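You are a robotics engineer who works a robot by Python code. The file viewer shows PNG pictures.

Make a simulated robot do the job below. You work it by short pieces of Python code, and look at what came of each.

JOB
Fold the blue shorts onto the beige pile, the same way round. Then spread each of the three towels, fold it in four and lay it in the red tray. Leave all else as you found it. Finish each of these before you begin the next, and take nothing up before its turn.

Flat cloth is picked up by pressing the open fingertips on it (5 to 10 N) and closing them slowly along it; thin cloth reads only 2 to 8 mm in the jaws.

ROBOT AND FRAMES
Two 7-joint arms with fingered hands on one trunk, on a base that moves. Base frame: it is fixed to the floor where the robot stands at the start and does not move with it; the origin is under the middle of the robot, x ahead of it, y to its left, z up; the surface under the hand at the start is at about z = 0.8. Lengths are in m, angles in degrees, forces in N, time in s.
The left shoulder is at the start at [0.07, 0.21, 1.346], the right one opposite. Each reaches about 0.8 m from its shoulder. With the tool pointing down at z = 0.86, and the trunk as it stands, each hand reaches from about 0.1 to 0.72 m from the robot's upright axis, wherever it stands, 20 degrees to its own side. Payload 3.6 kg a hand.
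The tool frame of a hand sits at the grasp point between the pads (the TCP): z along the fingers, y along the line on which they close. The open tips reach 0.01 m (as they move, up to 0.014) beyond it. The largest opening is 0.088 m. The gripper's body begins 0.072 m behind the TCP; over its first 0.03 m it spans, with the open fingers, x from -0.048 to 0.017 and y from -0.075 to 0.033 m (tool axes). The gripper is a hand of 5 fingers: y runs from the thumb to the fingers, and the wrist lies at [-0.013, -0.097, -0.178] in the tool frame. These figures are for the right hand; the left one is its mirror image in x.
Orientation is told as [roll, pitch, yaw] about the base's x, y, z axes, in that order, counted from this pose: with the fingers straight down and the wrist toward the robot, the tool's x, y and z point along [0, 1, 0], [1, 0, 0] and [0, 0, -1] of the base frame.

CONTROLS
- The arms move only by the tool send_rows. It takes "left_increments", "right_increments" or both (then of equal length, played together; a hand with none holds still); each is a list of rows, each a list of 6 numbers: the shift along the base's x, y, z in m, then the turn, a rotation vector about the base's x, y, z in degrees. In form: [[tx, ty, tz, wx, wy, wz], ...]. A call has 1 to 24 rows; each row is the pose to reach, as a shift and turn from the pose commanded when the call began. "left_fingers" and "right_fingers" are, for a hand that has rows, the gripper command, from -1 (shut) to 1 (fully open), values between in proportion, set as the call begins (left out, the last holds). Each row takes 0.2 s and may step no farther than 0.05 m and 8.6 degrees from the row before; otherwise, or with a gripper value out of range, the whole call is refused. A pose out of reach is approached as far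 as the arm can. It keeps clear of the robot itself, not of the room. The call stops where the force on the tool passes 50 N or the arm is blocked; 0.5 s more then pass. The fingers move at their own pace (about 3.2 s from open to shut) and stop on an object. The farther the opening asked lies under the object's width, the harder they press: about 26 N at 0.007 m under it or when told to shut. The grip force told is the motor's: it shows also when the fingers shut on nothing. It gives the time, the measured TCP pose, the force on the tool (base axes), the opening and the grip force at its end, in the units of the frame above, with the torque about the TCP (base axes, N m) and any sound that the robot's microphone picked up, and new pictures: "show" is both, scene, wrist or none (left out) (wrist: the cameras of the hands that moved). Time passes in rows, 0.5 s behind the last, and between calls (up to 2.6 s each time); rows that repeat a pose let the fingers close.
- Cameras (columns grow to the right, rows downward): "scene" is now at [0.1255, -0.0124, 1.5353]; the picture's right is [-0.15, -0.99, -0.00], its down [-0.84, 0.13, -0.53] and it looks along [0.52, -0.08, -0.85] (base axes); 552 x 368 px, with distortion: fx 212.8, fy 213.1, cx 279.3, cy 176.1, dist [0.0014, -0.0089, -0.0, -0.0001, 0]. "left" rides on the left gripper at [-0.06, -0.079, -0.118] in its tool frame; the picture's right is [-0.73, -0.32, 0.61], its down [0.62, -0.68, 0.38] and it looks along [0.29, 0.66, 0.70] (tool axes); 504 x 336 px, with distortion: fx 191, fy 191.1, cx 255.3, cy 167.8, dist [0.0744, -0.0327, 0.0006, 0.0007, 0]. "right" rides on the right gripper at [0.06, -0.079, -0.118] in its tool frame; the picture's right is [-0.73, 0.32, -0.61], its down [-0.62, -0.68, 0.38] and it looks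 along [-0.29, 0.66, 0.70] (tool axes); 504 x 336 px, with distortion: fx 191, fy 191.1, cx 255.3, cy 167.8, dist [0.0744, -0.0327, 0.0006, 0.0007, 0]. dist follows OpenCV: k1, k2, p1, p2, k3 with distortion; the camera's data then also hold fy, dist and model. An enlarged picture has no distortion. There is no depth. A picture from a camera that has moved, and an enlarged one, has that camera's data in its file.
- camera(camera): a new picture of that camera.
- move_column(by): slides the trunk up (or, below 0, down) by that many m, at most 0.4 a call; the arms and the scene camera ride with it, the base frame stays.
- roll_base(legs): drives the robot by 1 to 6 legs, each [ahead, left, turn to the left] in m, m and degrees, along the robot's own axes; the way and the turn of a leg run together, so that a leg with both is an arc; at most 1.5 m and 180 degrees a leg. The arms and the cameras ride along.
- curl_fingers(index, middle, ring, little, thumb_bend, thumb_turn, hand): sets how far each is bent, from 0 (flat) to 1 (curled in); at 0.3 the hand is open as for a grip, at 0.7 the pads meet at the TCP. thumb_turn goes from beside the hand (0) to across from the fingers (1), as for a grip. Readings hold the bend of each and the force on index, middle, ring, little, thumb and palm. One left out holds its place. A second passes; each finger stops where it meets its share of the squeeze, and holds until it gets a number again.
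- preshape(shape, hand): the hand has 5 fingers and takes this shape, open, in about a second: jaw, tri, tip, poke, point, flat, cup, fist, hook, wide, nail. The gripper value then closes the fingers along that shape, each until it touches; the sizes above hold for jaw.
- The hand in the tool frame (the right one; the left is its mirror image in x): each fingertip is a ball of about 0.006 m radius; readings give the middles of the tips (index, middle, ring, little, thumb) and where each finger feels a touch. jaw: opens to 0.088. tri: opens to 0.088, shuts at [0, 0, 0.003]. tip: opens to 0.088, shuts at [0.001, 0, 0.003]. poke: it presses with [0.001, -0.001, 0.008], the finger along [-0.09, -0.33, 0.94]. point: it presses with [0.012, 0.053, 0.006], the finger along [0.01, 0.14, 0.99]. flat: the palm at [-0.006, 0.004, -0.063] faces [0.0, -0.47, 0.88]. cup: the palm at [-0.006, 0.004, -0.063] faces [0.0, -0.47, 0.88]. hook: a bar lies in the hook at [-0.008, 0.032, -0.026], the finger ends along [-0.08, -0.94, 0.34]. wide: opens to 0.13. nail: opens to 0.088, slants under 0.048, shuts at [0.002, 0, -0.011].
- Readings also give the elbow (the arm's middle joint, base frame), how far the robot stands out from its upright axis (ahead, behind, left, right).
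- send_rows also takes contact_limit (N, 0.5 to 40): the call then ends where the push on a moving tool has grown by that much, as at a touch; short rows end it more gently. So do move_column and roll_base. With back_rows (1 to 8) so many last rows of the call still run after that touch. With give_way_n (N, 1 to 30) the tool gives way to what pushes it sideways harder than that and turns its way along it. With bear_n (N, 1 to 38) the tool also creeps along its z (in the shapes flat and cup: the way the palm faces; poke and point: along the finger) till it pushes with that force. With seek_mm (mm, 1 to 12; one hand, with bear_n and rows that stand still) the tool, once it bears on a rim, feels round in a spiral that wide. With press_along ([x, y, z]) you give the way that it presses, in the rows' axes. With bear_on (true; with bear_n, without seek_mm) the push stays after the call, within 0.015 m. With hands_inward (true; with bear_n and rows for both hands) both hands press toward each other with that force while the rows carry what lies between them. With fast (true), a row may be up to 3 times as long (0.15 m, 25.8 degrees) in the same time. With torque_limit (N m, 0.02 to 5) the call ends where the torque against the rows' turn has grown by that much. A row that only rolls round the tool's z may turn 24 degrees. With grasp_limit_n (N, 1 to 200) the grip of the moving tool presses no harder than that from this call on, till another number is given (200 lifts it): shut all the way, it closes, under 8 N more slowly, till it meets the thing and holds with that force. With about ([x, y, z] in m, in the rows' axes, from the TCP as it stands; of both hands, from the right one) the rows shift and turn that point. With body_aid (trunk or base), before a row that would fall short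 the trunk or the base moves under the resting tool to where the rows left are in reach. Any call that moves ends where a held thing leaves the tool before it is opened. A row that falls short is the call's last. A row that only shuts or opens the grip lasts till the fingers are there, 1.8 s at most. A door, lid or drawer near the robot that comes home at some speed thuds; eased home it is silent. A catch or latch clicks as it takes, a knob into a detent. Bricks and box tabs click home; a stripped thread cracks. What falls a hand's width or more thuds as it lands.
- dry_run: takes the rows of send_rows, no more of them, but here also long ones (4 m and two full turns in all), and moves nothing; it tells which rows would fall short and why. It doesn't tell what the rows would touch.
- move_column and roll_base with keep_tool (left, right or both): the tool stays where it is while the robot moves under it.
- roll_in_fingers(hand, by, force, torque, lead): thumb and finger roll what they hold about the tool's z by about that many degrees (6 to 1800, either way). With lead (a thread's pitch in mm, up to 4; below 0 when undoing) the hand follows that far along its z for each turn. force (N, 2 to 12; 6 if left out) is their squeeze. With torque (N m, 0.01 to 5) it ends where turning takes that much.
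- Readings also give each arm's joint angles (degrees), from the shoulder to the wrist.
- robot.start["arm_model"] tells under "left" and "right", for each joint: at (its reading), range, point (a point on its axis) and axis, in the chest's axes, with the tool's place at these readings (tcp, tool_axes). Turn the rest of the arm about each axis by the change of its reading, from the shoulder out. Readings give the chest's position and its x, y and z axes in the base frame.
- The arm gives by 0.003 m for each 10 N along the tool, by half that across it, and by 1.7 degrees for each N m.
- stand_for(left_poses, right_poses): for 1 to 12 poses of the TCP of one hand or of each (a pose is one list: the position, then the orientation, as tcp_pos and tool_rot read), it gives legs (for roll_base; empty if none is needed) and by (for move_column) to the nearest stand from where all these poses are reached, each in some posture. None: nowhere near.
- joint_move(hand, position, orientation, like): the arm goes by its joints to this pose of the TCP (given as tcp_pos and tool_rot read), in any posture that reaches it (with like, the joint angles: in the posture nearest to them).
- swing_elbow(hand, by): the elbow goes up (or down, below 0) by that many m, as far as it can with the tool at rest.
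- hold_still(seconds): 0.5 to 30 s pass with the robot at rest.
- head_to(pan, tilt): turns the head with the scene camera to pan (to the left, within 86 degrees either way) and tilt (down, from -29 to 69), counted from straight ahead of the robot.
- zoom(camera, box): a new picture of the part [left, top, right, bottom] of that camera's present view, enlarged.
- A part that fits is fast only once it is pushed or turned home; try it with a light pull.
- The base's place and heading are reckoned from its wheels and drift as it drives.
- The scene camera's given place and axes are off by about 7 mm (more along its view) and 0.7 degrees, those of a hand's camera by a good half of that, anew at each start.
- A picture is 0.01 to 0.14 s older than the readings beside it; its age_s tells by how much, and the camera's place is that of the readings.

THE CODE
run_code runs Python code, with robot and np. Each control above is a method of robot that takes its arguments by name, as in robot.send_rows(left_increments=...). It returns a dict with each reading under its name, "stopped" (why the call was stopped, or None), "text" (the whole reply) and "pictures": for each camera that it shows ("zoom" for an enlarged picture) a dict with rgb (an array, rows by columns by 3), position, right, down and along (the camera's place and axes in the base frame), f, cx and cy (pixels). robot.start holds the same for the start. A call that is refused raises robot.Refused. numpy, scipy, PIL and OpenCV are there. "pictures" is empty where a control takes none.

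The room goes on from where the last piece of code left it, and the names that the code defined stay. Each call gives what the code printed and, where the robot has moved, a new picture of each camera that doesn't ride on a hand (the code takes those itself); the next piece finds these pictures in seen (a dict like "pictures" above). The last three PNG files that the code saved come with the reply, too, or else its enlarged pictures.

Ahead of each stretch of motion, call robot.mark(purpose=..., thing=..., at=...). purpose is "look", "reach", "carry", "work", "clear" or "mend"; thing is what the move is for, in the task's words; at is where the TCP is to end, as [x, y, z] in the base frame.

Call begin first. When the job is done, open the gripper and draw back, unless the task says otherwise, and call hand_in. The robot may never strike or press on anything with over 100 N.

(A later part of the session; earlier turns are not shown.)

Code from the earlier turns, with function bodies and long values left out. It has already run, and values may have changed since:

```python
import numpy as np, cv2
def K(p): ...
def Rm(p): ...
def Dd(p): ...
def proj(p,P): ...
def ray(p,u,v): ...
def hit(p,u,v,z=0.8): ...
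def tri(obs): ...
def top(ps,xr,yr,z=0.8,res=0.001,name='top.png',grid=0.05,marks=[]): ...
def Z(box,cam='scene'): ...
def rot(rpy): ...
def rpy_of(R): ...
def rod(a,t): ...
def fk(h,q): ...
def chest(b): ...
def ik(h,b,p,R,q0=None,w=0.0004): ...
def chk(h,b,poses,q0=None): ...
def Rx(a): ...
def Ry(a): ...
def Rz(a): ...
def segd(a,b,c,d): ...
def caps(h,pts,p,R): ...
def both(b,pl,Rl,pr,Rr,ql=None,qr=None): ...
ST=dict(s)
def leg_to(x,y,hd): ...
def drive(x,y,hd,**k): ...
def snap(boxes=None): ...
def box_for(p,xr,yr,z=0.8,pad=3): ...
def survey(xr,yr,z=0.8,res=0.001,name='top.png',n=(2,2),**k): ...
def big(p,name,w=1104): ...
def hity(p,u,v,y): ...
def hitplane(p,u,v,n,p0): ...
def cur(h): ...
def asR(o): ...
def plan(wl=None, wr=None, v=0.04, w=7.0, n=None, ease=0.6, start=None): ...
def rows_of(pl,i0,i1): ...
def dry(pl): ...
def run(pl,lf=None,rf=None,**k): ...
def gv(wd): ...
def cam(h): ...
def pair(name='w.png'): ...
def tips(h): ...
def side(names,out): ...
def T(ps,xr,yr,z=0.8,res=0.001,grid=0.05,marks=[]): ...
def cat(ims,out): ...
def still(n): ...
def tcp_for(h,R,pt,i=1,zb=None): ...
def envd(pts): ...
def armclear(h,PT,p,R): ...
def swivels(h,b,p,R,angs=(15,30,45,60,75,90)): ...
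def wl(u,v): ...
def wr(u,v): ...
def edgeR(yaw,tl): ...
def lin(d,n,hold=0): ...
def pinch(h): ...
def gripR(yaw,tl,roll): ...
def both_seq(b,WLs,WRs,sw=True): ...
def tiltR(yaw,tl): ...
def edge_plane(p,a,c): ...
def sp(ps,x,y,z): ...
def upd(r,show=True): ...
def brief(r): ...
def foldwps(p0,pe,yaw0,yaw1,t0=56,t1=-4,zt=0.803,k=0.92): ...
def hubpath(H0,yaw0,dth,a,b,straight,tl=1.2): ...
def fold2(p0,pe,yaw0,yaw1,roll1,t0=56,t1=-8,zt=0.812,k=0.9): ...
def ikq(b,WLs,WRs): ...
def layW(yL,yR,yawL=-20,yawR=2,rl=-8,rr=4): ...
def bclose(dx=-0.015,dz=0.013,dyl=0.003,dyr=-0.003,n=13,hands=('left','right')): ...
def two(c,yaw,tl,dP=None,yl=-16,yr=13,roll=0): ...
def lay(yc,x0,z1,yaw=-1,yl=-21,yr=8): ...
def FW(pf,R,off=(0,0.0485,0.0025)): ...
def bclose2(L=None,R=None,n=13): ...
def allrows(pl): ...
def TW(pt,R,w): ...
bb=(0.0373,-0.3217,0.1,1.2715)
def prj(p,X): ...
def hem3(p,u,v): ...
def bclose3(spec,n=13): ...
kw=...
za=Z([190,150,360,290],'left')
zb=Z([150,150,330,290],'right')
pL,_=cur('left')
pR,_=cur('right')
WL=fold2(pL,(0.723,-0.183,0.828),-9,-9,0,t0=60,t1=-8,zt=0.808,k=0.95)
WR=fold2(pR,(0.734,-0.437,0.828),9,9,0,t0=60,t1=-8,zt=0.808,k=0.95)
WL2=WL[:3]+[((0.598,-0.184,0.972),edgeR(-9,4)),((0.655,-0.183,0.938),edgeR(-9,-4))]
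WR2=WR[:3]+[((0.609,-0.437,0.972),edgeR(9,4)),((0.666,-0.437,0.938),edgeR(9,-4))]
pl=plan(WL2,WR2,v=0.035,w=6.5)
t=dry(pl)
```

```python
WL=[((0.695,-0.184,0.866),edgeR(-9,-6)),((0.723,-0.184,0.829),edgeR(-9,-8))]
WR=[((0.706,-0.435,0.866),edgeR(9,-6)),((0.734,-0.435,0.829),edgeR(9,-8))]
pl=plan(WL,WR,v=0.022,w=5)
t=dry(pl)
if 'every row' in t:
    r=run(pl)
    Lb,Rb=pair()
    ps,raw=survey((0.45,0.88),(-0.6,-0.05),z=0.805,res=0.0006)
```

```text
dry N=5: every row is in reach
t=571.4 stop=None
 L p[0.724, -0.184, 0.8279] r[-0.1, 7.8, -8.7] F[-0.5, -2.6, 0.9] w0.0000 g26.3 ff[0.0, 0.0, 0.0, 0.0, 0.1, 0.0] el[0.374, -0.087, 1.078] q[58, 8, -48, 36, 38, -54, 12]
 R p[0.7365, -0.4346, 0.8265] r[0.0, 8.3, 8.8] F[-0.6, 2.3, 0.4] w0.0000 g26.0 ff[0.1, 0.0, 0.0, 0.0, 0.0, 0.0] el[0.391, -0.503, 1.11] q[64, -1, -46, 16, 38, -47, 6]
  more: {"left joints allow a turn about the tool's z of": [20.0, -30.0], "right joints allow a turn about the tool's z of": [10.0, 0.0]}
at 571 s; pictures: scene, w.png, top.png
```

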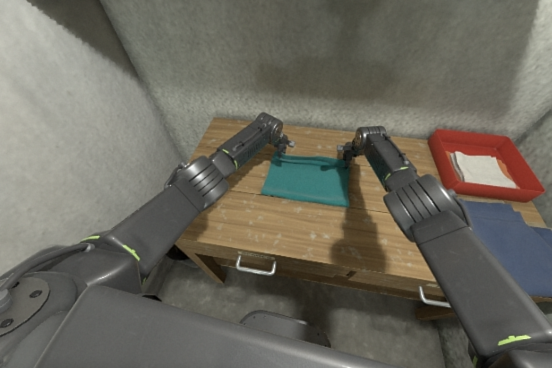

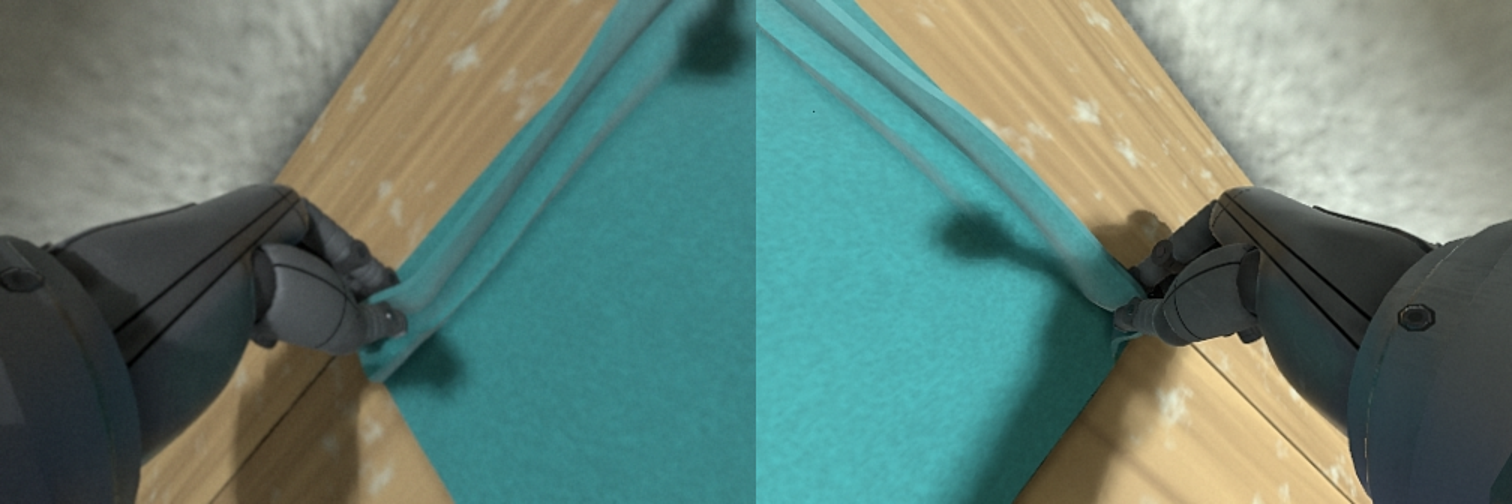

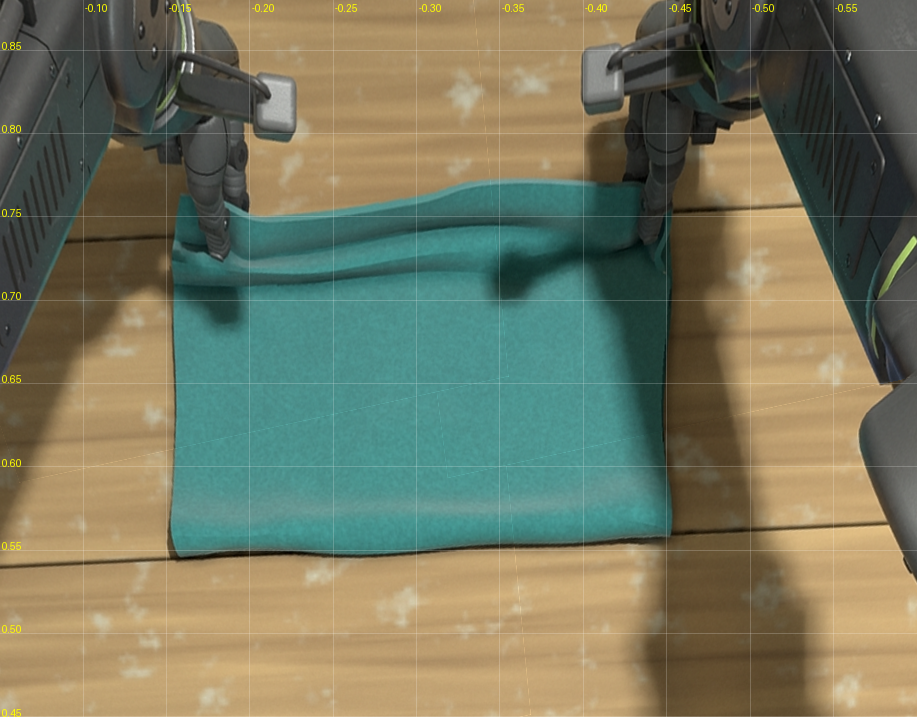

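```python
za=Z([200,130,360,290],'left');zb=Z([170,130,330,290],'right')
big(za,'a.png',1008);big(zb,'b.png',1008)
zs=Z([255,135,365,215]);big(zs,'c.png',1200)
```

```text
at 571 s; pictures: a.png, b.png, c.png
```

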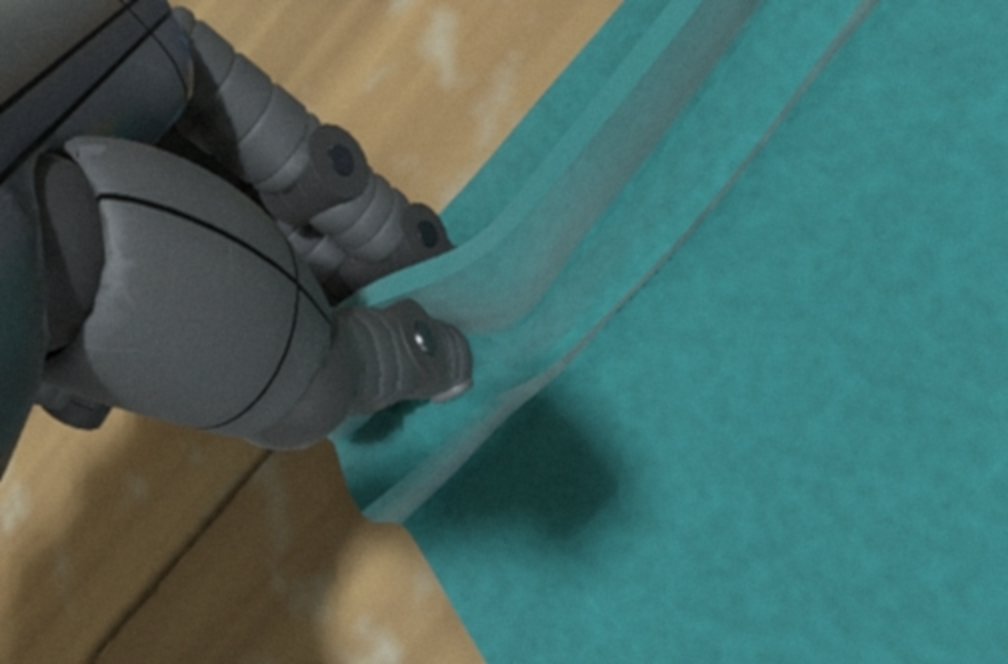

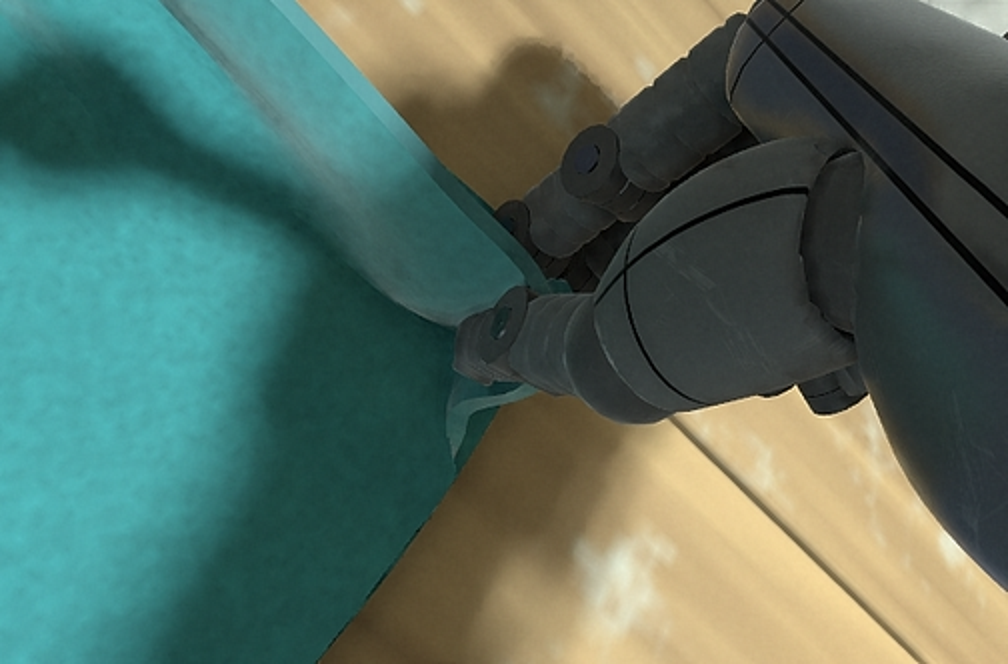

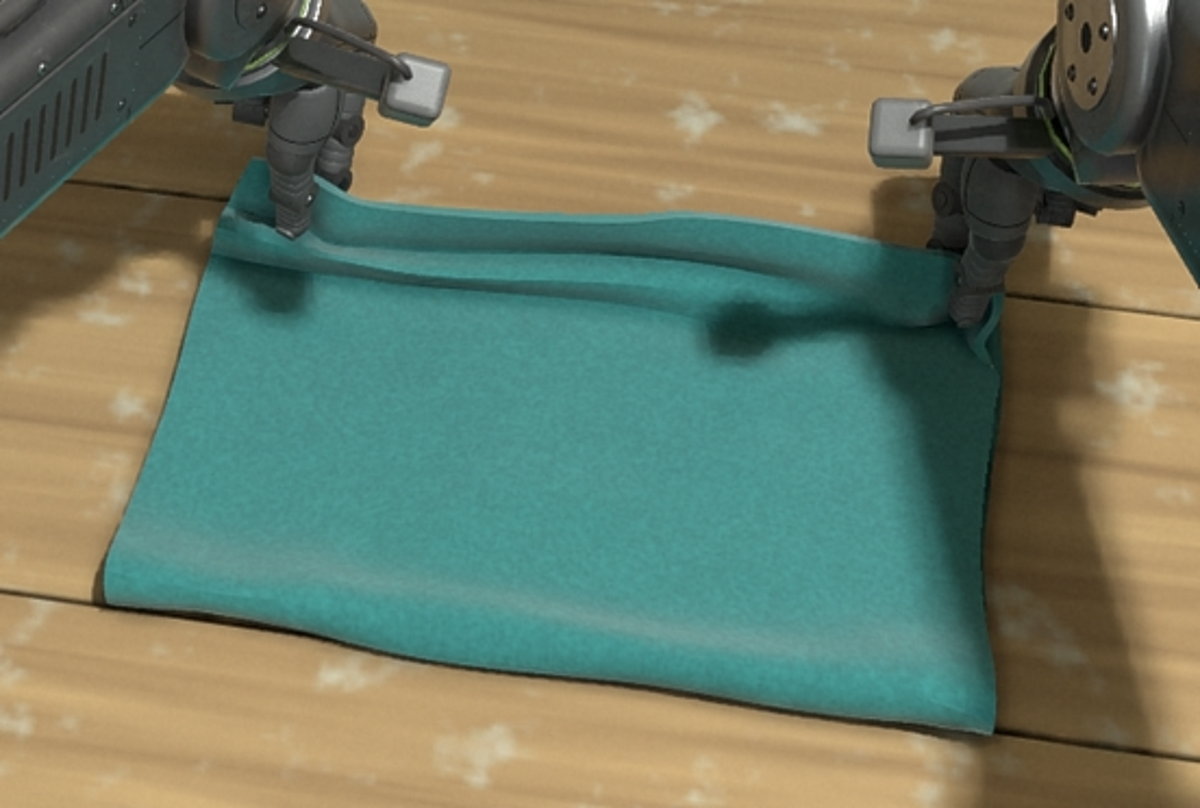

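```python
for u,v in [(442,215),(530,105),(622,0)]: print('lower hem L',np.round(hit(za,u/2,v/2,0.803),4))
for u,v in [(405,522),(560,370),(875,0)]: print('foot L',np.round(hit(za,u/2,v/2,0.807),4))
for u,v in [(265,452),(90,660)]: print('seam L',np.round(hit(za,u/2,v/2,0.80),4))
for u,v in [(440,165),(490,208)]: print('lower hem R',np.round(hit(zb,u/2,v/2,0.803),4))
for u,v in [(452,470)]: print('foot R',np.round(hit(zb,u/2,v/2,0.807),4))
for u,v in [(675,418),(925,660)]: print('seam R',np.round(hit(zb,u/2,v/2,0.80),4))
def stroke(dx,dtilt,dy=0,dz=0.0):
    fs=[0,0.06,0.22,0.45,0.68,0.88,1]
    return [[dx*f,dy*f,dz*f,0,-dtilt*f,0] for f in fs]
rl=stroke(0.034,12);rr=stroke(0.032,14)
print(robot.dry_run(left_increments=rl,right_increments=rr)['text'][:600])
```

```text
lower hem L [ 0.7503 -0.1927  0.803 ]
lower hem L [ 0.7533 -0.2245  0.803 ]
lower hem L [ 0.7544 -0.2544  0.803 ]
foot L [ 0.704  -0.1474  0.807 ]
foot L [ 0.7043 -0.1927  0.807 ]
foot L [ 0.7127 -0.2797  0.807 ]
seam L [ 0.7427 -0.1195  0.8   ]
seam L [ 0.7376 -0.0435  0.8   ]
lower hem R [ 0.7626 -0.4097  0.803 ]
lower hem R [ 0.7645 -0.4249  0.803 ]
foot R [ 0.7147 -0.4511  0.807 ]
seam R [ 0.7643 -0.4965  0.8   ]
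seam R [ 0.7702 -0.606   0.8   ]
every row is in reach
left fingertips at the last pose, as now bent (base frame): [[0.756, -0.191, 0.825], [0.758, -0.176, 0.824], [0.752, -0.163, 0.883], [0.752, -0.153, 0.889], [0.748, -0.181, 0.824]]
right fingertips at the last pose, as now bent (base frame): [[0.764, -0.427, 0.824], [0.765, -0.444, 0.826], [0.759, -0.456, 0.883], [0.759, -0.466, 0.888], [0.757, -0.437, 0.824]]
at 571 s; pictures: scene
```

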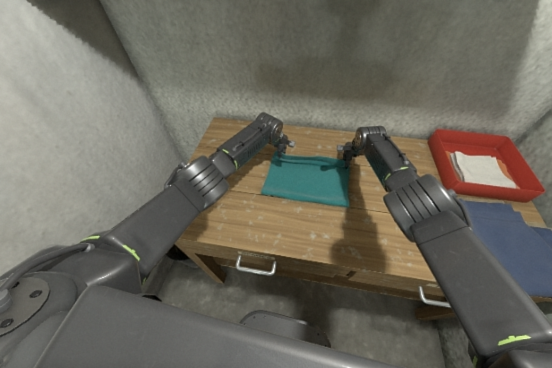

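```python
rl=stroke(0.038,12);rr=stroke(0.035,14)
t=robot.dry_run(left_increments=rl,right_increments=rr)['text'];print(t[:100])
if 'every row' in t:
    robot.mark(purpose="work",thing="teal towel",at=[0.766,-0.31,0.828])
    r=upd(robot.send_rows(left_increments=rl,right_increments=rr,left_fingers=gv(0.028),right_fingers=gv(0.028)))
    Lb,Rb=pair()
    ps,raw=survey((0.45,0.88),(-0.6,-0.05),z=0.805,res=0.0006)
```

```text
every row is in reach
left fingertips at the last pose, as now bent (base frame): [[0.76, -0.191, 0.
t=574.1 stop=None
 L p[0.7625, -0.1824, 0.8263] r[1.9, -3.7, -8.6] F[-0.4, -0.3, 0.3] w0.0264 g0.0 ff[0.1, 0.0, 0.0, 0.1, 0.0, 0.0] el[0.377, -0.103, 1.082] q[59, 5, -49, 28, 33, -38, 12]
 R p[0.7719, -0.436, 0.8264] r[-2.0, -5.6, 8.7] F[-0.9, -0.1, 0.3] w0.0276 g0.0 ff[0.0, 0.0, 0.0, 0.0, 0.1, 0.0] el[0.385, -0.507, 1.096] q[62, 0, -47, 18, 32, -32, 11]
  more: {"left joints allow a turn about the tool's z of": [0.0, -30.0], "right joints allow a turn about the tool's z of": [10.0, 0.0]}
at 574 s; pictures: scene, w.png, top.png
```

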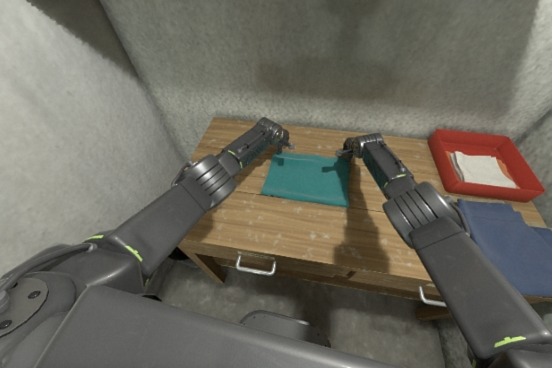

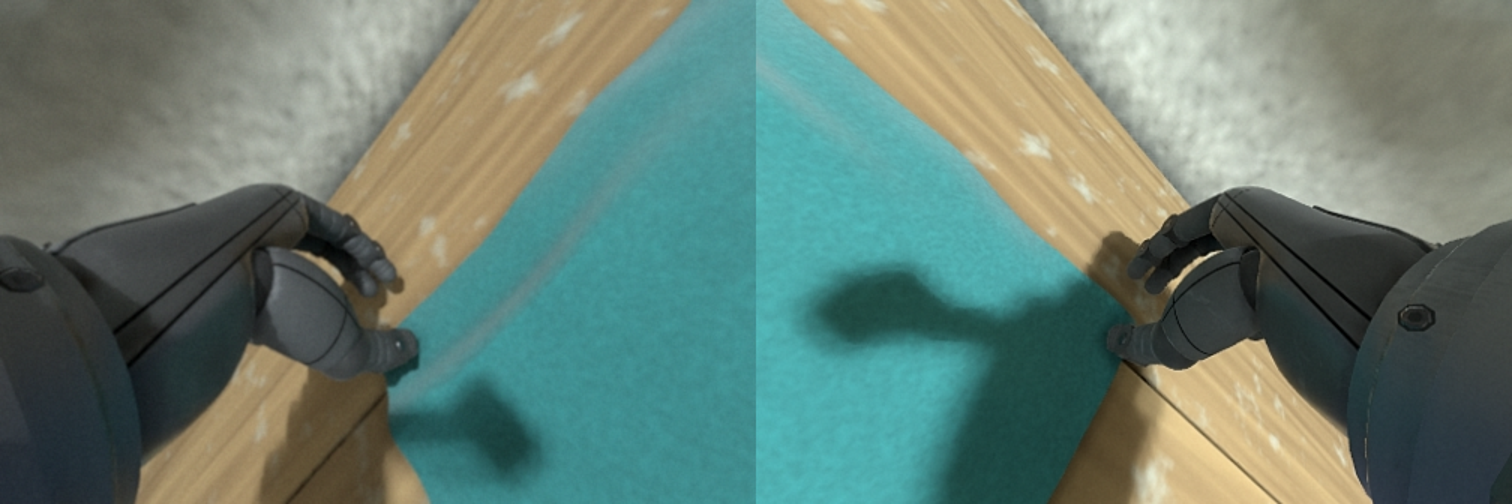

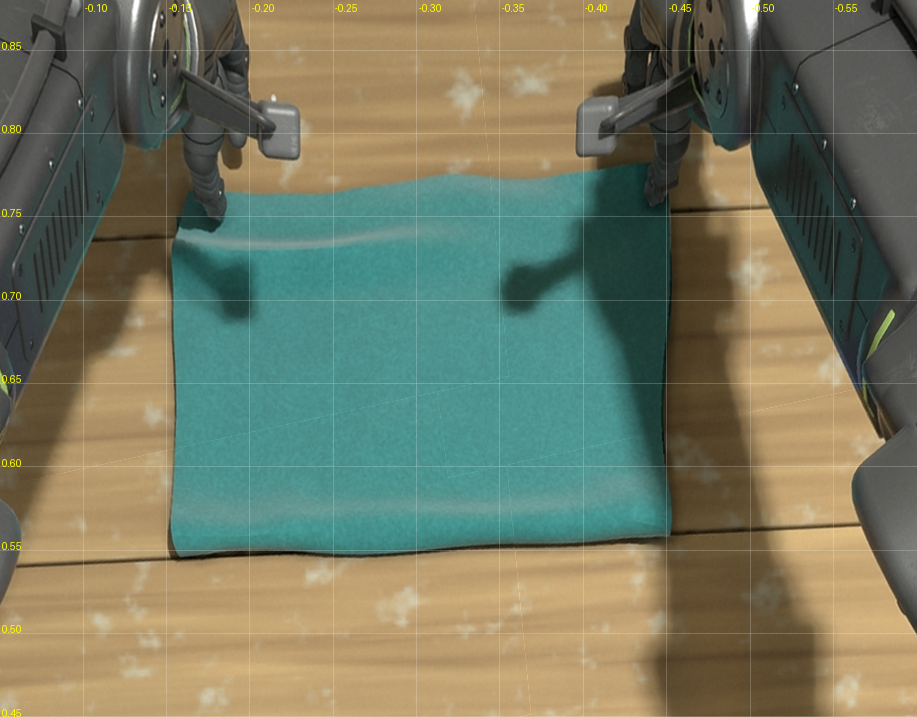

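```python
bb=(0.0373,-0.3217,0.1,1.225)
H0=np.array([0.665,-0.409,0.81])
WL=[((0.752,-0.195,0.865),edgeR(-8,5)),((0.70,-0.32,0.885),edgeR(-4,3)),((H0[0],H0[1],0.845),edgeR(1.5,1.2))]
WR=[((0.755,-0.45,0.868),edgeR(9,8)),((0.56,-0.54,0.92),edgeR(9,28)),((0.35,-0.52,0.86),edgeR(9,50))]
pl=plan(WL,WR,v=0.04,w=6.5)
t=dry(pl)
pl2=plan(WL+[((H0[0],H0[1],0.803),edgeR(1.5,1.2))],None,v=0.04,w=6.5);dry(pl2)
idx=range(0,len(pl['left'][0]),2)
both_seq(bb,[(pl['left'][0][i],pl['left'][1][i]) for i in idx],[(pl['right'][0][i],pl['right'][1][i]) for i in idx],sw=False)
hp=hubpath(H0,1.5,88,0.02,0.16,0)
both_seq(bb,hp,[WR[-1]]*len(hp),sw=False)
for a in hp: print(np.round(a[0],3),np.round(rpy_of(a[1])))
```

```text
dry N=15: every row is in reach
dry N=10: left hand would fall short: row 7, 8, 9, 10 (row 7: the arm would meet the other arm; short by 0.026 m and 2.0 degrees; another posture of the arm reaches the last pose; with body_aid the robot looks for a place from which the rows are in reach)
L 0.000 0.0 [ 59   5 -48  27  34 -37  11] [ 0.38 -0.11  1.08] | R 0.002 0.2 [ 63  -3 -47  11  34 -29   8] [ 0.39 -0.5   1.11] clear 0.110
L 0.000 0.0 [ 55  12 -48  46  30 -47  20] [ 0.37 -0.07  1.07] | R 0.000 0.0 [ 54  11 -46  47  27 -45  20] [ 0.37 -0.57  1.06] clear 0.119
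L 0.000 0.0 [ 53  12 -48  55  25 -53  27] [ 0.36 -0.07  1.06] | R 0.000 0.0 [ 44  23 -43  73  24 -51  26] [ 0.33 -0.63  1.03] clear 0.123
L 0.000 0.0 [ 52   8 -50  59  20 -59  35] [ 0.36 -0.09  1.05] | R 0.000 0.0 [ 28  36 -36 100  18 -51  34] [ 0.25 -0.7   1.01] clear 0.142
L 0.000 0.0 [ 52   3 -52  60  15 -64  42] [ 0.36 -0.12  1.05] | R 0.000 0.0 [  5  44 -24 120   5 -45  42] [ 0.16 -0.74  1.  ] clear 0.134
L 0.000 0.0 [ 52  -2 -53  58  11 -66  47] [ 0.36 -0.15  1.05] | R 0.000 0.0 [-20  39 -12 130 -12 -34  44] [ 0.05 -0.72  0.99] clear 0.132
L 0.000 0.0 [ 52  -7 -55  53   8 -66  51] [ 0.36 -0.17  1.05] | R 0.000 0.0 [-40  23  -3 132 -24 -12  40] [-0.05 -0.65  0.99] clear 0.157
L 0.000 0.0 [ 52 -11 -56  47   6 -64  55] [ 0.35 -0.19  1.06] | R 0.000 0.0 [-50   9   2 127 -26  10  33] [-0.1  -0.58  1.01] clear 0.191
L 0.000 0.0 [ 52 -15 -59  34   5 -55  58] [ 0.35 -0.22  1.06] | R 0.000 0.1 [-52  20  -6 125  34  18 -25] [-0.1  -0.64  1.02] clear 0.187
L 0.000 0.0 [ 47  -6 -62  54   9 -59  50] [ 0.34 -0.17  1.03] | R 0.000 0.0 [-52  20  -6 125  34  18 -25] [-0.1  -0.64  1.02] clear 0.158
L 0.000 0.0 [ 44   1 -64  67  15 -58  41] [ 0.33 -0.13  1.01] | R 0.000 0.0 [-52  20  -6 125  34  18 -25] [-0.1  -0.64  1.02] clear 0.133
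L 0.000 0.0 [ 43   8 -67  77  22 -56  33] [ 0.33 -0.1   1.01] | R 0.000 0.0 [-52  20  -6 125  34  18 -25] [-0.1  -0.64  1.02] clear 0.124
L 0.000 0.0 [ 43  15 -69  84  31 -53  23] [ 0.32 -0.06  1.01] | R 0.000 0.0 [-52  20  -6 125  34  18 -25] [-0.1  -0.64  1.02] clear 0.133
L 0.000 0.0 [ 43  22 -72  90  41 -50  11] [ 0.32 -0.03  1.02] | R 0.000 0.0 [-52  20  -6 125  34  18 -25] [-0.1  -0.64  1.02] clear 0.158
L 0.000 0.0 [ 45  27 -74  93  53 -47  -4] [0.31 0.   1.03] | R 0.000 0.0 [-52  20  -6 125  34  18 -25] [-0.1  -0.64  1.02] clear 0.175
L 0.000 0.0 [ 46  32 -74  94  67 -47 -23] [0.31 0.03 1.04] | R 0.000 0.0 [-52  20  -6 125  34  18 -25] [-0.1  -0.64  1.02] clear 0.189
L 0.000 0.0 [ 46  35 -73  93  79 -51 -42] [0.3  0.04 1.05] | R 0.000 0.0 [-52  20  -6 125  34  18 -25] [-0.1  -0.64  1.02] clear 0.209
L 0.000 0.0 [ 46  35 -73  93  79 -51 -43] [0.3  0.04 1.05] | R 0.000 0.0 [-52  20  -6 125  34  18 -25] [-0.1  -0.64  1.02] clear 0.209
[ 0.665 -0.409  0.81 ] [ 0. -1.  2.]
[ 0.634 -0.411  0.81 ] [  0.  -1. -10.]
[ 0.604 -0.406  0.81 ] [  0.  -1. -21.]
[ 0.574 -0.396  0.81 ] [  0.  -1. -32.]
[ 0.547 -0.381  0.81 ] [  0.  -1. -42.]
[ 0.524 -0.361  0.81 ] [  0.  -1. -54.]
[ 0.505 -0.337  0.81 ] [ -0.  -1. -64.]
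[ 0.491 -0.309  0.81 ] [ -0.  -1. -76.]
[ 0.482 -0.279  0.81 ] [  0.  -1. -86.]
[ 0.482 -0.279  0.81 ] [  0.  -1. -86.]
at 574 s; pictures: scene
```

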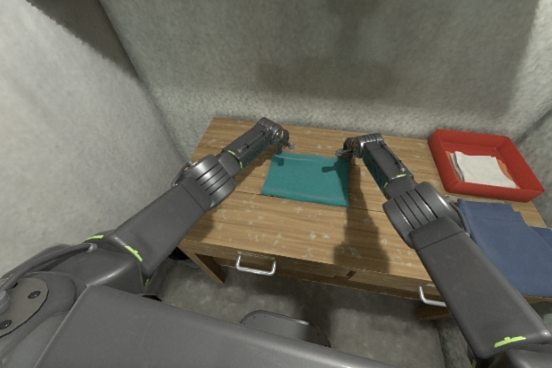

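```python
WR=[((0.755,-0.45,0.868),edgeR(9,8)),((0.60,-0.53,0.915),edgeR(9,22)),((0.42,-0.535,0.885),edgeR(9,34))]
pl=plan(WL,WR,v=0.04,w=6.5)
t=dry(pl)
idx=range(0,len(pl['left'][0]),2)
both_seq(bb,[(pl['left'][0][i],pl['left'][1][i]) for i in idx],[(pl['right'][0][i],pl['right'][1][i]) for i in idx],sw=False)
if 'every row' in t:
    robot.mark(purpose="reach",thing="teal towel",at=[0.665,-0.409,0.845])
    r=run(pl,lf=1,rf=gv(0.06))
    r=upd(robot.preshape(shape='wide',hand='left'))
    print(tips('left'))
    Lb,Rb=pair()
    ps,raw=survey((0.45,0.88),(-0.6,-0.05),z=0.805,res=0.0006)
```

```text
dry N=12: every row is in reach
L 0.000 0.0 [ 59   5 -48  27  34 -37  11] [ 0.38 -0.11  1.08] | R 0.002 0.2 [ 63  -3 -47  11  34 -29   8] [ 0.39 -0.5   1.11] clear 0.110
L 0.000 0.0 [ 55  12 -48  47  30 -48  21] [ 0.37 -0.07  1.07] | R 0.000 0.0 [ 53  12 -45  50  27 -46  20] [ 0.36 -0.58  1.06] clear 0.120
L 0.000 0.0 [ 53  11 -49  57  23 -55  30] [ 0.36 -0.08  1.06] | R 0.000 0.0 [ 41  26 -42  79  23 -52  28] [ 0.31 -0.65  1.03] clear 0.119
L 0.000 0.0 [ 52   4 -51  60  16 -63  40] [ 0.36 -0.11  1.05] | R 0.000 0.0 [ 23  40 -34 106  16 -51  36] [ 0.23 -0.72  1.01] clear 0.119
L 0.000 0.0 [ 52  -2 -53  58  11 -66  47] [ 0.36 -0.15  1.05] | R 0.000 0.0 [  2  45 -24 123   3 -47  44] [ 0.14 -0.74  1.  ] clear 0.101
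L 0.000 0.0 [ 52  -8 -55  51   7 -65  52] [ 0.36 -0.18  1.05] | R 0.000 0.0 [-21  42 -14 132 -12 -38  47] [ 0.05 -0.73  1.  ] clear 0.111
L 0.000 0.0 [ 52 -12 -56  45   5 -63  56] [ 0.35 -0.2   1.06] | R 0.000 0.0 [-36  35  -8 135 -22 -28  48] [-0.01 -0.71  1.  ] clear 0.136
t=577.8 stop=None
 L p[0.6629, -0.4093, 0.8467] r[0.3, -1.6, 1.0] F[-0.4, 0.0, 0.4] w0.0812 g0.1 ff[0.0, 0.0, 0.0, 0.0, 0.1, 0.1] el[0.364, -0.187, 1.079] q[59, -10, -73, 45, 19, -62, 64]
 R p[0.417, -0.5352, 0.8862] r[-0.2, -34.2, 9.3] F[-0.1, 1.1, 1.0] w0.0612 g0.0 ff[0.1, 0.0, 0.0, 0.0, 0.0, 0.0] el[0.011, -0.75, 1.032] q[-34, 47, -15, 135, -37, -33, 70]
  more: {"left joints allow a turn about the tool's z of": [60.0, -20.0], "right joints allow a turn about the tool's z of": [80.0, -60.0]}
t=578.7 stop=None
 L p[0.6628, -0.4093, 0.8466] r[0.3, -1.6, 1.0] F[-0.2, 0.3, 0.6] w0.1284 g0.0 ff[0.0, 0.1, 0.0, 0.0, 0.0, 0.0] el[0.364, -0.187, 1.079] q[59, -9, -73, 45, 19, -62, 64]
 R p[0.417, -0.5351, 0.8861] r[-0.2, -34.2, 9.3] F[-0.2, 1.5, 1.1] w0.0612 g0.0 ff[0.0, 0.0, 0.0, 0.0, 0.0, 0.0] el[0.011, -0.75, 1.032] q[-34, 47, -15, 135, -37, -33, 70]
[[ 0.7318 -0.4133  0.8601]
 [ 0.731  -0.3993  0.8584]
 [ 0.7246 -0.384   0.8574]
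 [ 0.7194 -0.3697  0.8725]
 [ 0.592  -0.4112  0.8566]]
at 579 s; pictures: scene, w.png, top.png
```

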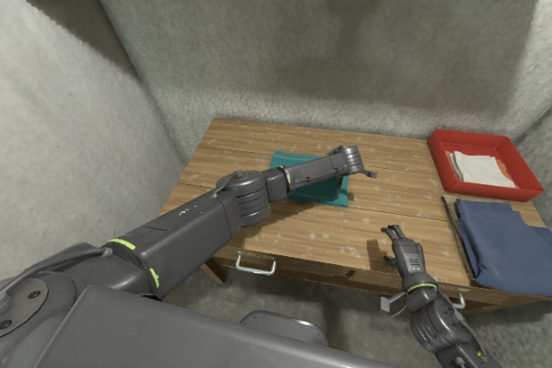

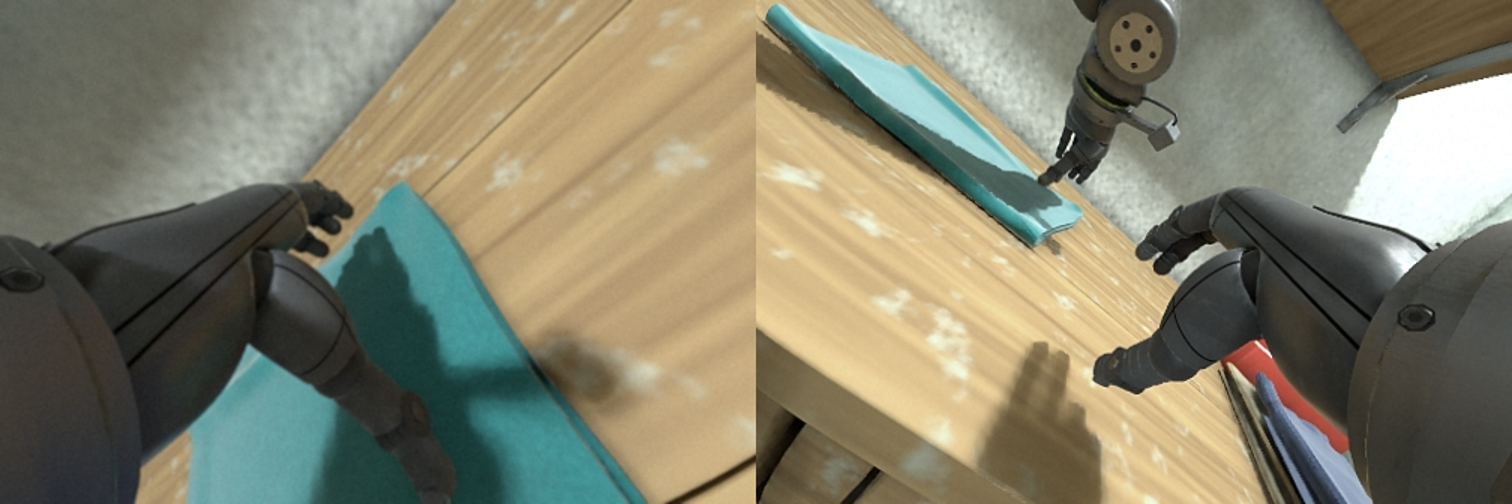

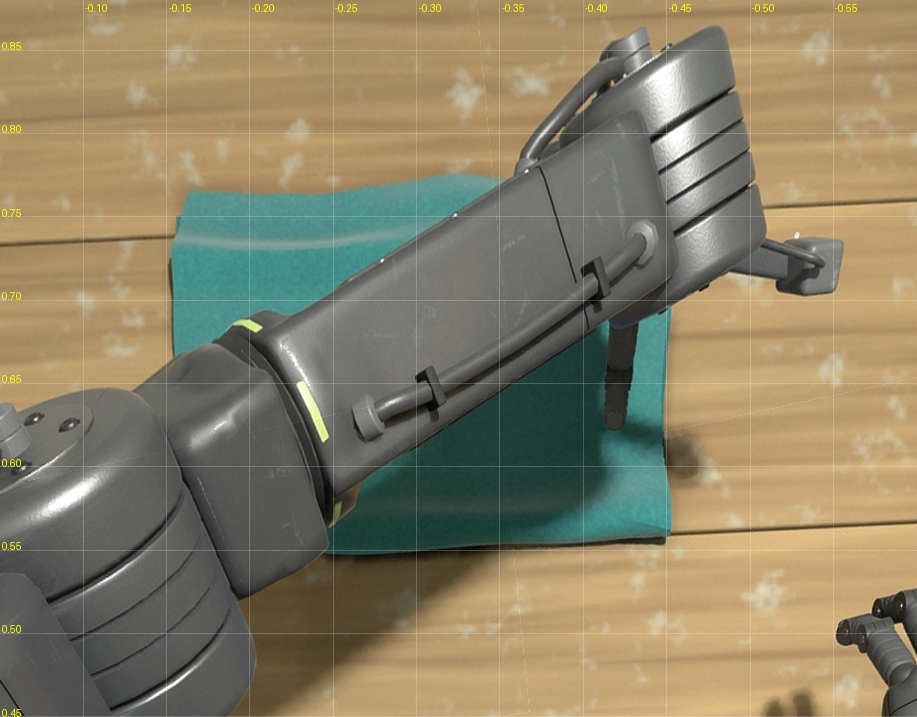

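```python
H0=np.array([0.665,-0.410,0.806])
pl=plan([(H0,edgeR(1,1.0))],None,n=4)
t=dry(pl)
if 'every row' in t:
    r=run(pl)
    hp=hubpath(cur('left')[0],1,90,0.02,0.16,0,tl=1.0)
    plh=plan(hp[1:5],None,v=0.02,w=5,ease=0.4)
    rw=allrows(plh); rw['left_increments']=still(3)+rw['left_increments']
    print(len(rw['left_increments']))
    robot.mark(purpose="work",thing="teal towel",at=[float(a) for a in hp[4][0]])
    r=upd(robot.send_rows(**rw,bear_n=5,press_along=[0,0,-1]))
    print(tips('left'))
    Lb,Rb=pair()
    ps,raw=survey((0.35,0.88),(-0.6,-0.05),z=0.805,res=0.0007)
```

```text
dry N=4: every row is in reach
t=580.4 stop=None
 L p[0.6646, -0.4097, 0.806] r[-0.2, -1.0, 1.5] F[-0.7, -0.1, 0.4] w0.1296 g0.0 ff[0.0, 0.0, 0.0, 0.0, 0.0, 0.1] el[0.356, -0.215, 1.081] q[59, -15, -80, 30, 24, -52, 66]
 R p[0.4168, -0.5351, 0.8865] r[-0.2, -34.2, 9.3] F[-0.2, 1.2, 0.8] w0.0612 g0.0 ff[0.0, 0.0, 0.0, 0.1, 0.0, 0.1] el[0.011, -0.751, 1.032] q[-34, 47, -15, 135, -37, -33, 70]
  more: {"left joints allow a turn about the tool's z of": [40.0, 0.0]}
14
t=583.7 stop=None
 L p[0.5453, -0.3793, 0.7996] r[0.2, -0.7, -44.1] F[1.2, -0.8, 5.7] w0.1300 g0.1 ff[0.1, 0.1, 0.0, 0.1, 0.0, 0.0] el[0.353, -0.049, 1.054] q[55, 17, -88, 82, 37, -44, 35]
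 R p[0.4165, -0.535, 0.8866] r[-0.2, -34.2, 9.3] F[-0.4, 1.4, 1.2] w0.0612 g0.0 ff[0.0, 0.1, 0.1, 0.0, 0.0, 0.1] el[0.011, -0.751, 1.032] q[-34, 47, -15, 135, -37, -33, 70]
  more: {"left joints allow a turn about the tool's z of": [20.0, -50.0]}
[[ 0.5919 -0.4316  0.8125]
 [ 0.602  -0.4222  0.8106]
 [ 0.6123 -0.4131  0.8157]
 [ 0.6198 -0.3973  0.8319]
 [ 0.4943 -0.3301  0.8118]]
at 584 s; pictures: scene, w.png, top.png
```

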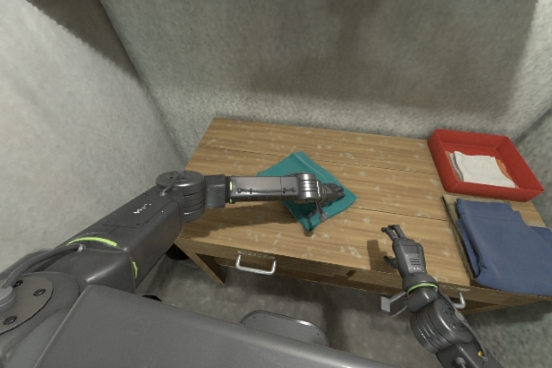

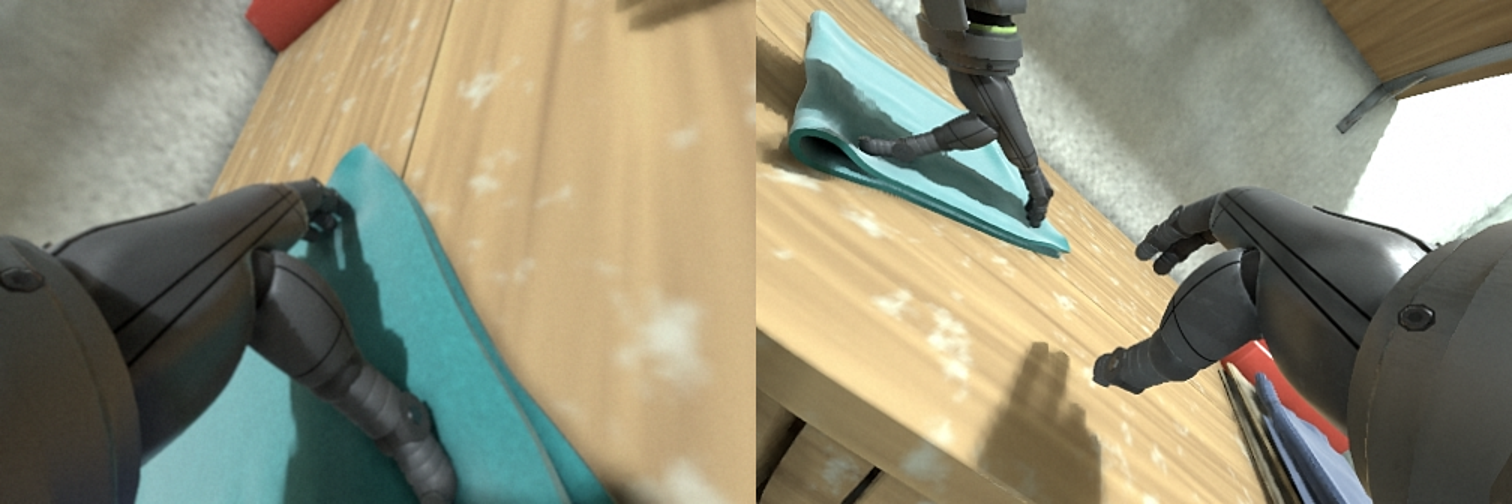

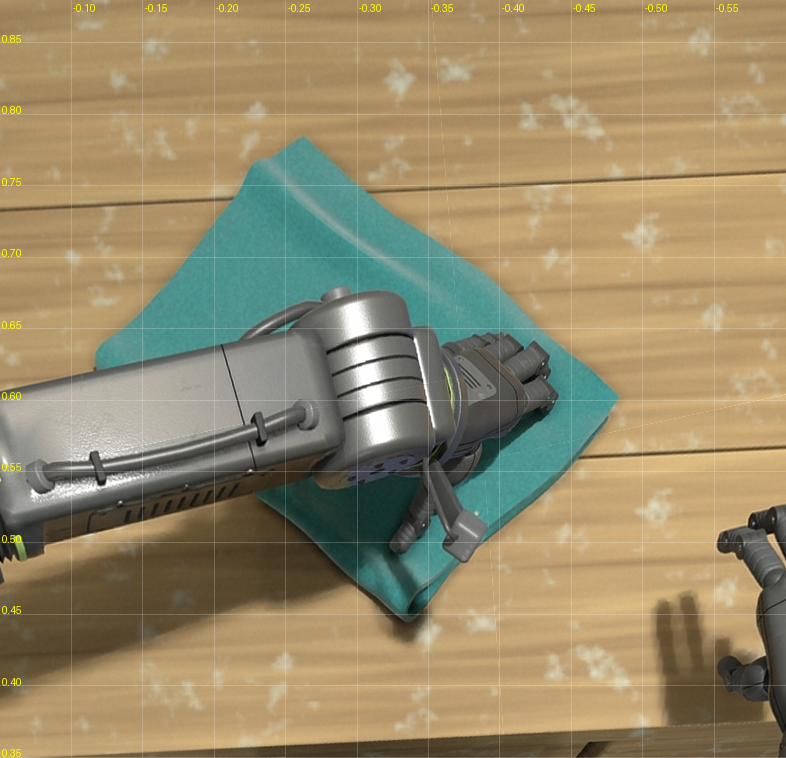

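```python
z0=cur('left')[0][2]
W=[(np.r_[a[0][:2],z0],a[1]) for a in hp[5:8]]+[((0.470,-0.285,z0),edgeR(-86,1.0)),((0.425,-0.283,z0),edgeR(-88.5,1.0)),((0.372,-0.285,z0),edgeR(-88.5,1.0))]
plh=plan(W,None,v=0.02,w=5,ease=0.4)
t=dry(plh)
print(np.round(plh['left'][0],3))
if 'every row' in t:
    robot.mark(purpose="work",thing="teal towel",at=[0.372,-0.285,0.80])
    r=run(plh,bear_n=5,press_along=[0,0,-1])
    print(tips('left'))
    Lb,Rb=pair()
    ps,raw=survey((0.28,0.75),(-0.6,-0.05),z=0.805,res=0.0007)
```

```text
dry N=15: every row is in reach
[[ 0.545 -0.379  0.8  ]
 [ 0.538 -0.374  0.8  ]
 [ 0.531 -0.367  0.8  ]
 [ 0.523 -0.359  0.8  ]
 [ 0.514 -0.349  0.8  ]
 [ 0.506 -0.338  0.8  ]
 [ 0.5   -0.325  0.8  ]
 [ 0.494 -0.311  0.8  ]
 [ 0.486 -0.298  0.8  ]
 [ 0.472 -0.286  0.8  ]
 [ 0.454 -0.284  0.8  ]
 [ 0.433 -0.283  0.8  ]
 [ 0.415 -0.283  0.8  ]
 [ 0.398 -0.283  0.8  ]
 [ 0.384 -0.284  0.8  ]
 [ 0.372 -0.285  0.8  ]]
t=587.2 stop=None
 L p[0.3721, -0.2839, 0.7995] r[0.1, -1.0, -88.5] F[2.1, 0.6, 5.9] w0.1296 g0.1 ff[0.0, 0.0, 0.1, 0.0, 0.1, 0.0] el[0.311, 0.076, 1.092] q[59, 42, -103, 113, 63, -33, -15]
 R p[0.4166, -0.5345, 0.8867] r[-0.3, -34.2, 9.4] F[-0.3, 1.3, 0.8] w0.0612 g0.2 ff[0.0, 0.0, 0.0, 0.0, 0.0, 0.0] el[0.012, -0.751, 1.032] q[-34, 47, -15, 135, -36, -33, 70]
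  more: {"left joints allow a turn about the tool's z of": [210.0, -80.0]}
[[ 0.3691 -0.3547  0.8124]
 [ 0.3826 -0.3542  0.8108]
 [ 0.3963 -0.3548  0.8159]
 [ 0.4128 -0.3487  0.8321]
 [ 0.3701 -0.213   0.8114]]
at 588 s; pictures: scene, w.png, top.png
```

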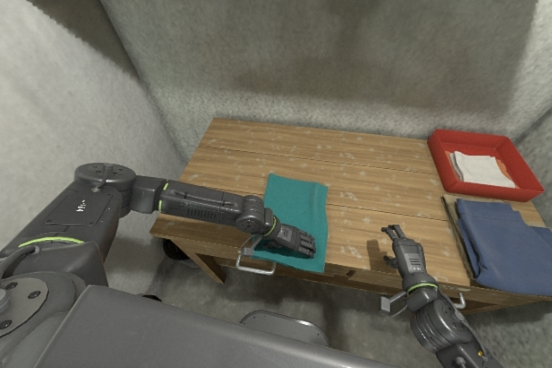

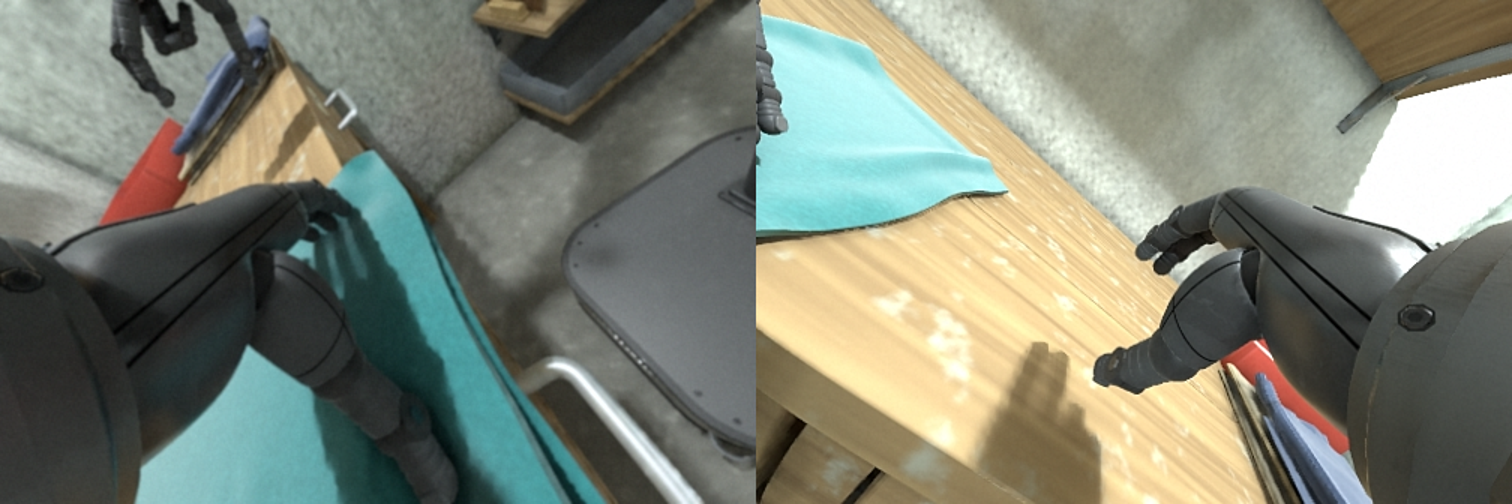

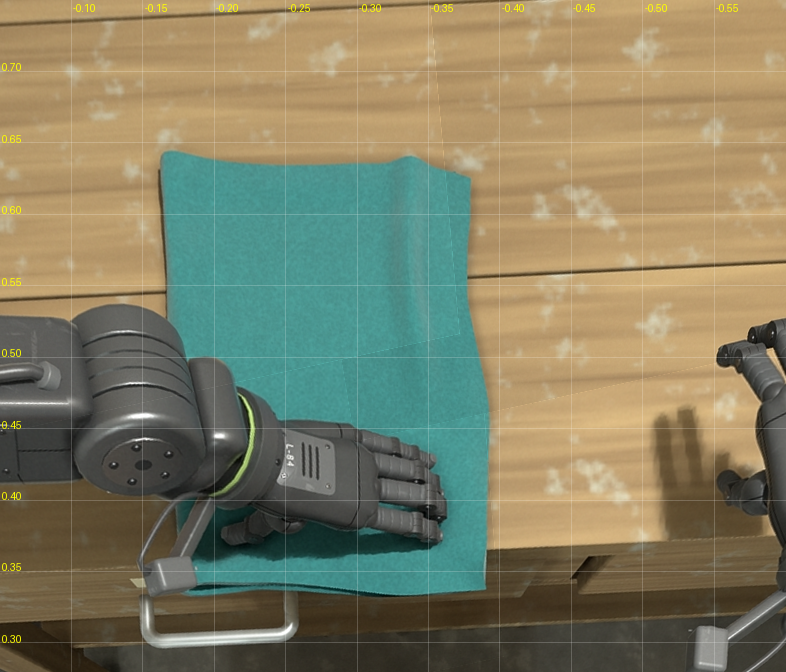

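```python
RL=edgeR(-12,62);RR=edgeR(12,62)
WL=[((0.371,-0.282,0.832),edgeR(-84,3)),((0.34,-0.245,0.872),edgeR(-50,26)),((0.318,-0.21,0.845),edgeR(-22,50)),TW((0.298,-0.196,0.768),RL,0.07)]
WR=[((0.405,-0.528,0.885),edgeR(9,36)),((0.365,-0.49,0.875),edgeR(10,44)),((0.335,-0.425,0.84),edgeR(11,55)),TW((0.305,-0.372,0.762),RR,0.066)]
pl=plan(WL,WR,v=0.035,w=7)
t=dry(pl)
idx=range(0,len(pl['left'][0]),2)
both_seq(bb,[(pl['left'][0][i],pl['left'][1][i]) for i in idx],[(pl['right'][0][i],pl['right'][1][i]) for i in idx],sw=False)
for h,w in (('left',0.13),('right',0.066)):
    P,R=pl[h]
    for i in range(0,len(P),2):
        print(h,i,np.round(P[i]+R[i]@np.array([0,-(w/2+0.006),-0.008 if w>0.1 else 0.003]),3),np.round(P[i]+R[i]@np.array([0,(w/2+0.006),-0.008 if w>0.1 else 0.003]),3))
```

```text
dry N=17: every row is in reach
L 0.000 0.0 [  59   43 -103  113   63  -32  -15] [0.31 0.08 1.09] | R 0.000 0.0 [-34  47 -16 135 -37 -34  69] [ 0.01 -0.75  1.03] clear 0.184
L 0.000 0.0 [ 58  47 -99 120  58 -34  -7] [0.3  0.09 1.1 ] | R 0.000 0.0 [-37  42 -15 135 -43 -31  71] [-0.01 -0.74  1.02] clear 0.183
L 0.000 0.0 [ 51  53 -93 127  46 -33   5] [0.27 0.12 1.09] | R 0.000 0.0 [-41  37 -14 135 -51 -26  73] [-0.03 -0.71  1.02] clear 0.177
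L 0.000 0.0 [ 32  61 -79 134  23 -29  23] [0.21 0.14 1.08] | R 0.000 0.0 [-45  30 -12 134 -61 -20  76] [-0.06 -0.68  1.01] clear 0.177
L 0.000 0.0 [  0  62 -56 137  -6 -25  42] [0.12 0.15 1.06] | R 0.000 0.0 [-48  23 -12 132 -81 -14  90] [-0.08 -0.65  1.01] clear 0.177
L 0.000 0.0 [-35  47 -28 135 -25 -14  43] [0.   0.1  1.03] | R 0.000 0.0 [ -45   30  -22  128 -102  -27  110] [-0.06 -0.68  1.01] clear 0.171
L 0.000 0.0 [-50  22 -13 128 -29   7  32] [-0.09 -0.01  1.02] | R 0.000 0.0 [ -40   31  -32  121 -115  -36  120] [-0.05 -0.68  1.  ] clear 0.158
L 0.000 0.0 [-53   6  -7 118 -26  26  22] [-0.12 -0.09  1.02] | R 0.000 0.0 [ -35   28  -39  112 -124  -44  126] [-0.03 -0.66  0.98] clear 0.125
L 0.000 0.0 [-50  -3  -3 106 -22  41  15] [-0.11 -0.13  1.  ] | R 0.000 0.0 [ -30   23  -46  100 -132  -52  131] [-0.02 -0.64  0.96] clear 0.082
left 0 [ 0.37  -0.213  0.806] [ 0.374 -0.355  0.809]
left 2 [ 0.363 -0.211  0.837] [ 0.379 -0.352  0.845]
left 4 [ 0.347 -0.206  0.849] [ 0.383 -0.342  0.869]
left 6 [ 0.322 -0.199  0.854] [ 0.383 -0.321  0.893]
left 8 [ 0.298 -0.194  0.849] [ 0.379 -0.294  0.909]
left 10 [ 0.281 -0.192  0.834] [ 0.372 -0.265  0.914]
left 12 [ 0.272 -0.191  0.811] [ 0.362 -0.239  0.91 ]
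left 14 [ 0.27  -0.191  0.787] [ 0.351 -0.22   0.9  ]
left 16 [ 0.273 -0.191  0.757] [ 0.343 -0.208  0.88 ]
right 0 [ 0.386 -0.54   0.862] [ 0.45  -0.529  0.906]
right 2 [ 0.375 -0.532  0.859] [ 0.437 -0.522  0.905]
right 4 [ 0.363 -0.522  0.856] [ 0.424 -0.513  0.904]
right 6 [ 0.352 -0.511  0.852] [ 0.41  -0.501  0.903]
right 8 [ 0.34  -0.496  0.846] [ 0.396 -0.486  0.9  ]
right 10 [ 0.33  -0.475  0.836] [ 0.382 -0.466  0.893]
right 12 [ 0.321 -0.449  0.819] [ 0.368 -0.44   0.881]
right 14 [ 0.313 -0.418  0.799] [ 0.355 -0.41   0.864]
right 16 [ 0.307 -0.384  0.772] [ 0.345 -0.376  0.84 ]
at 588 s; pictures: scene
```

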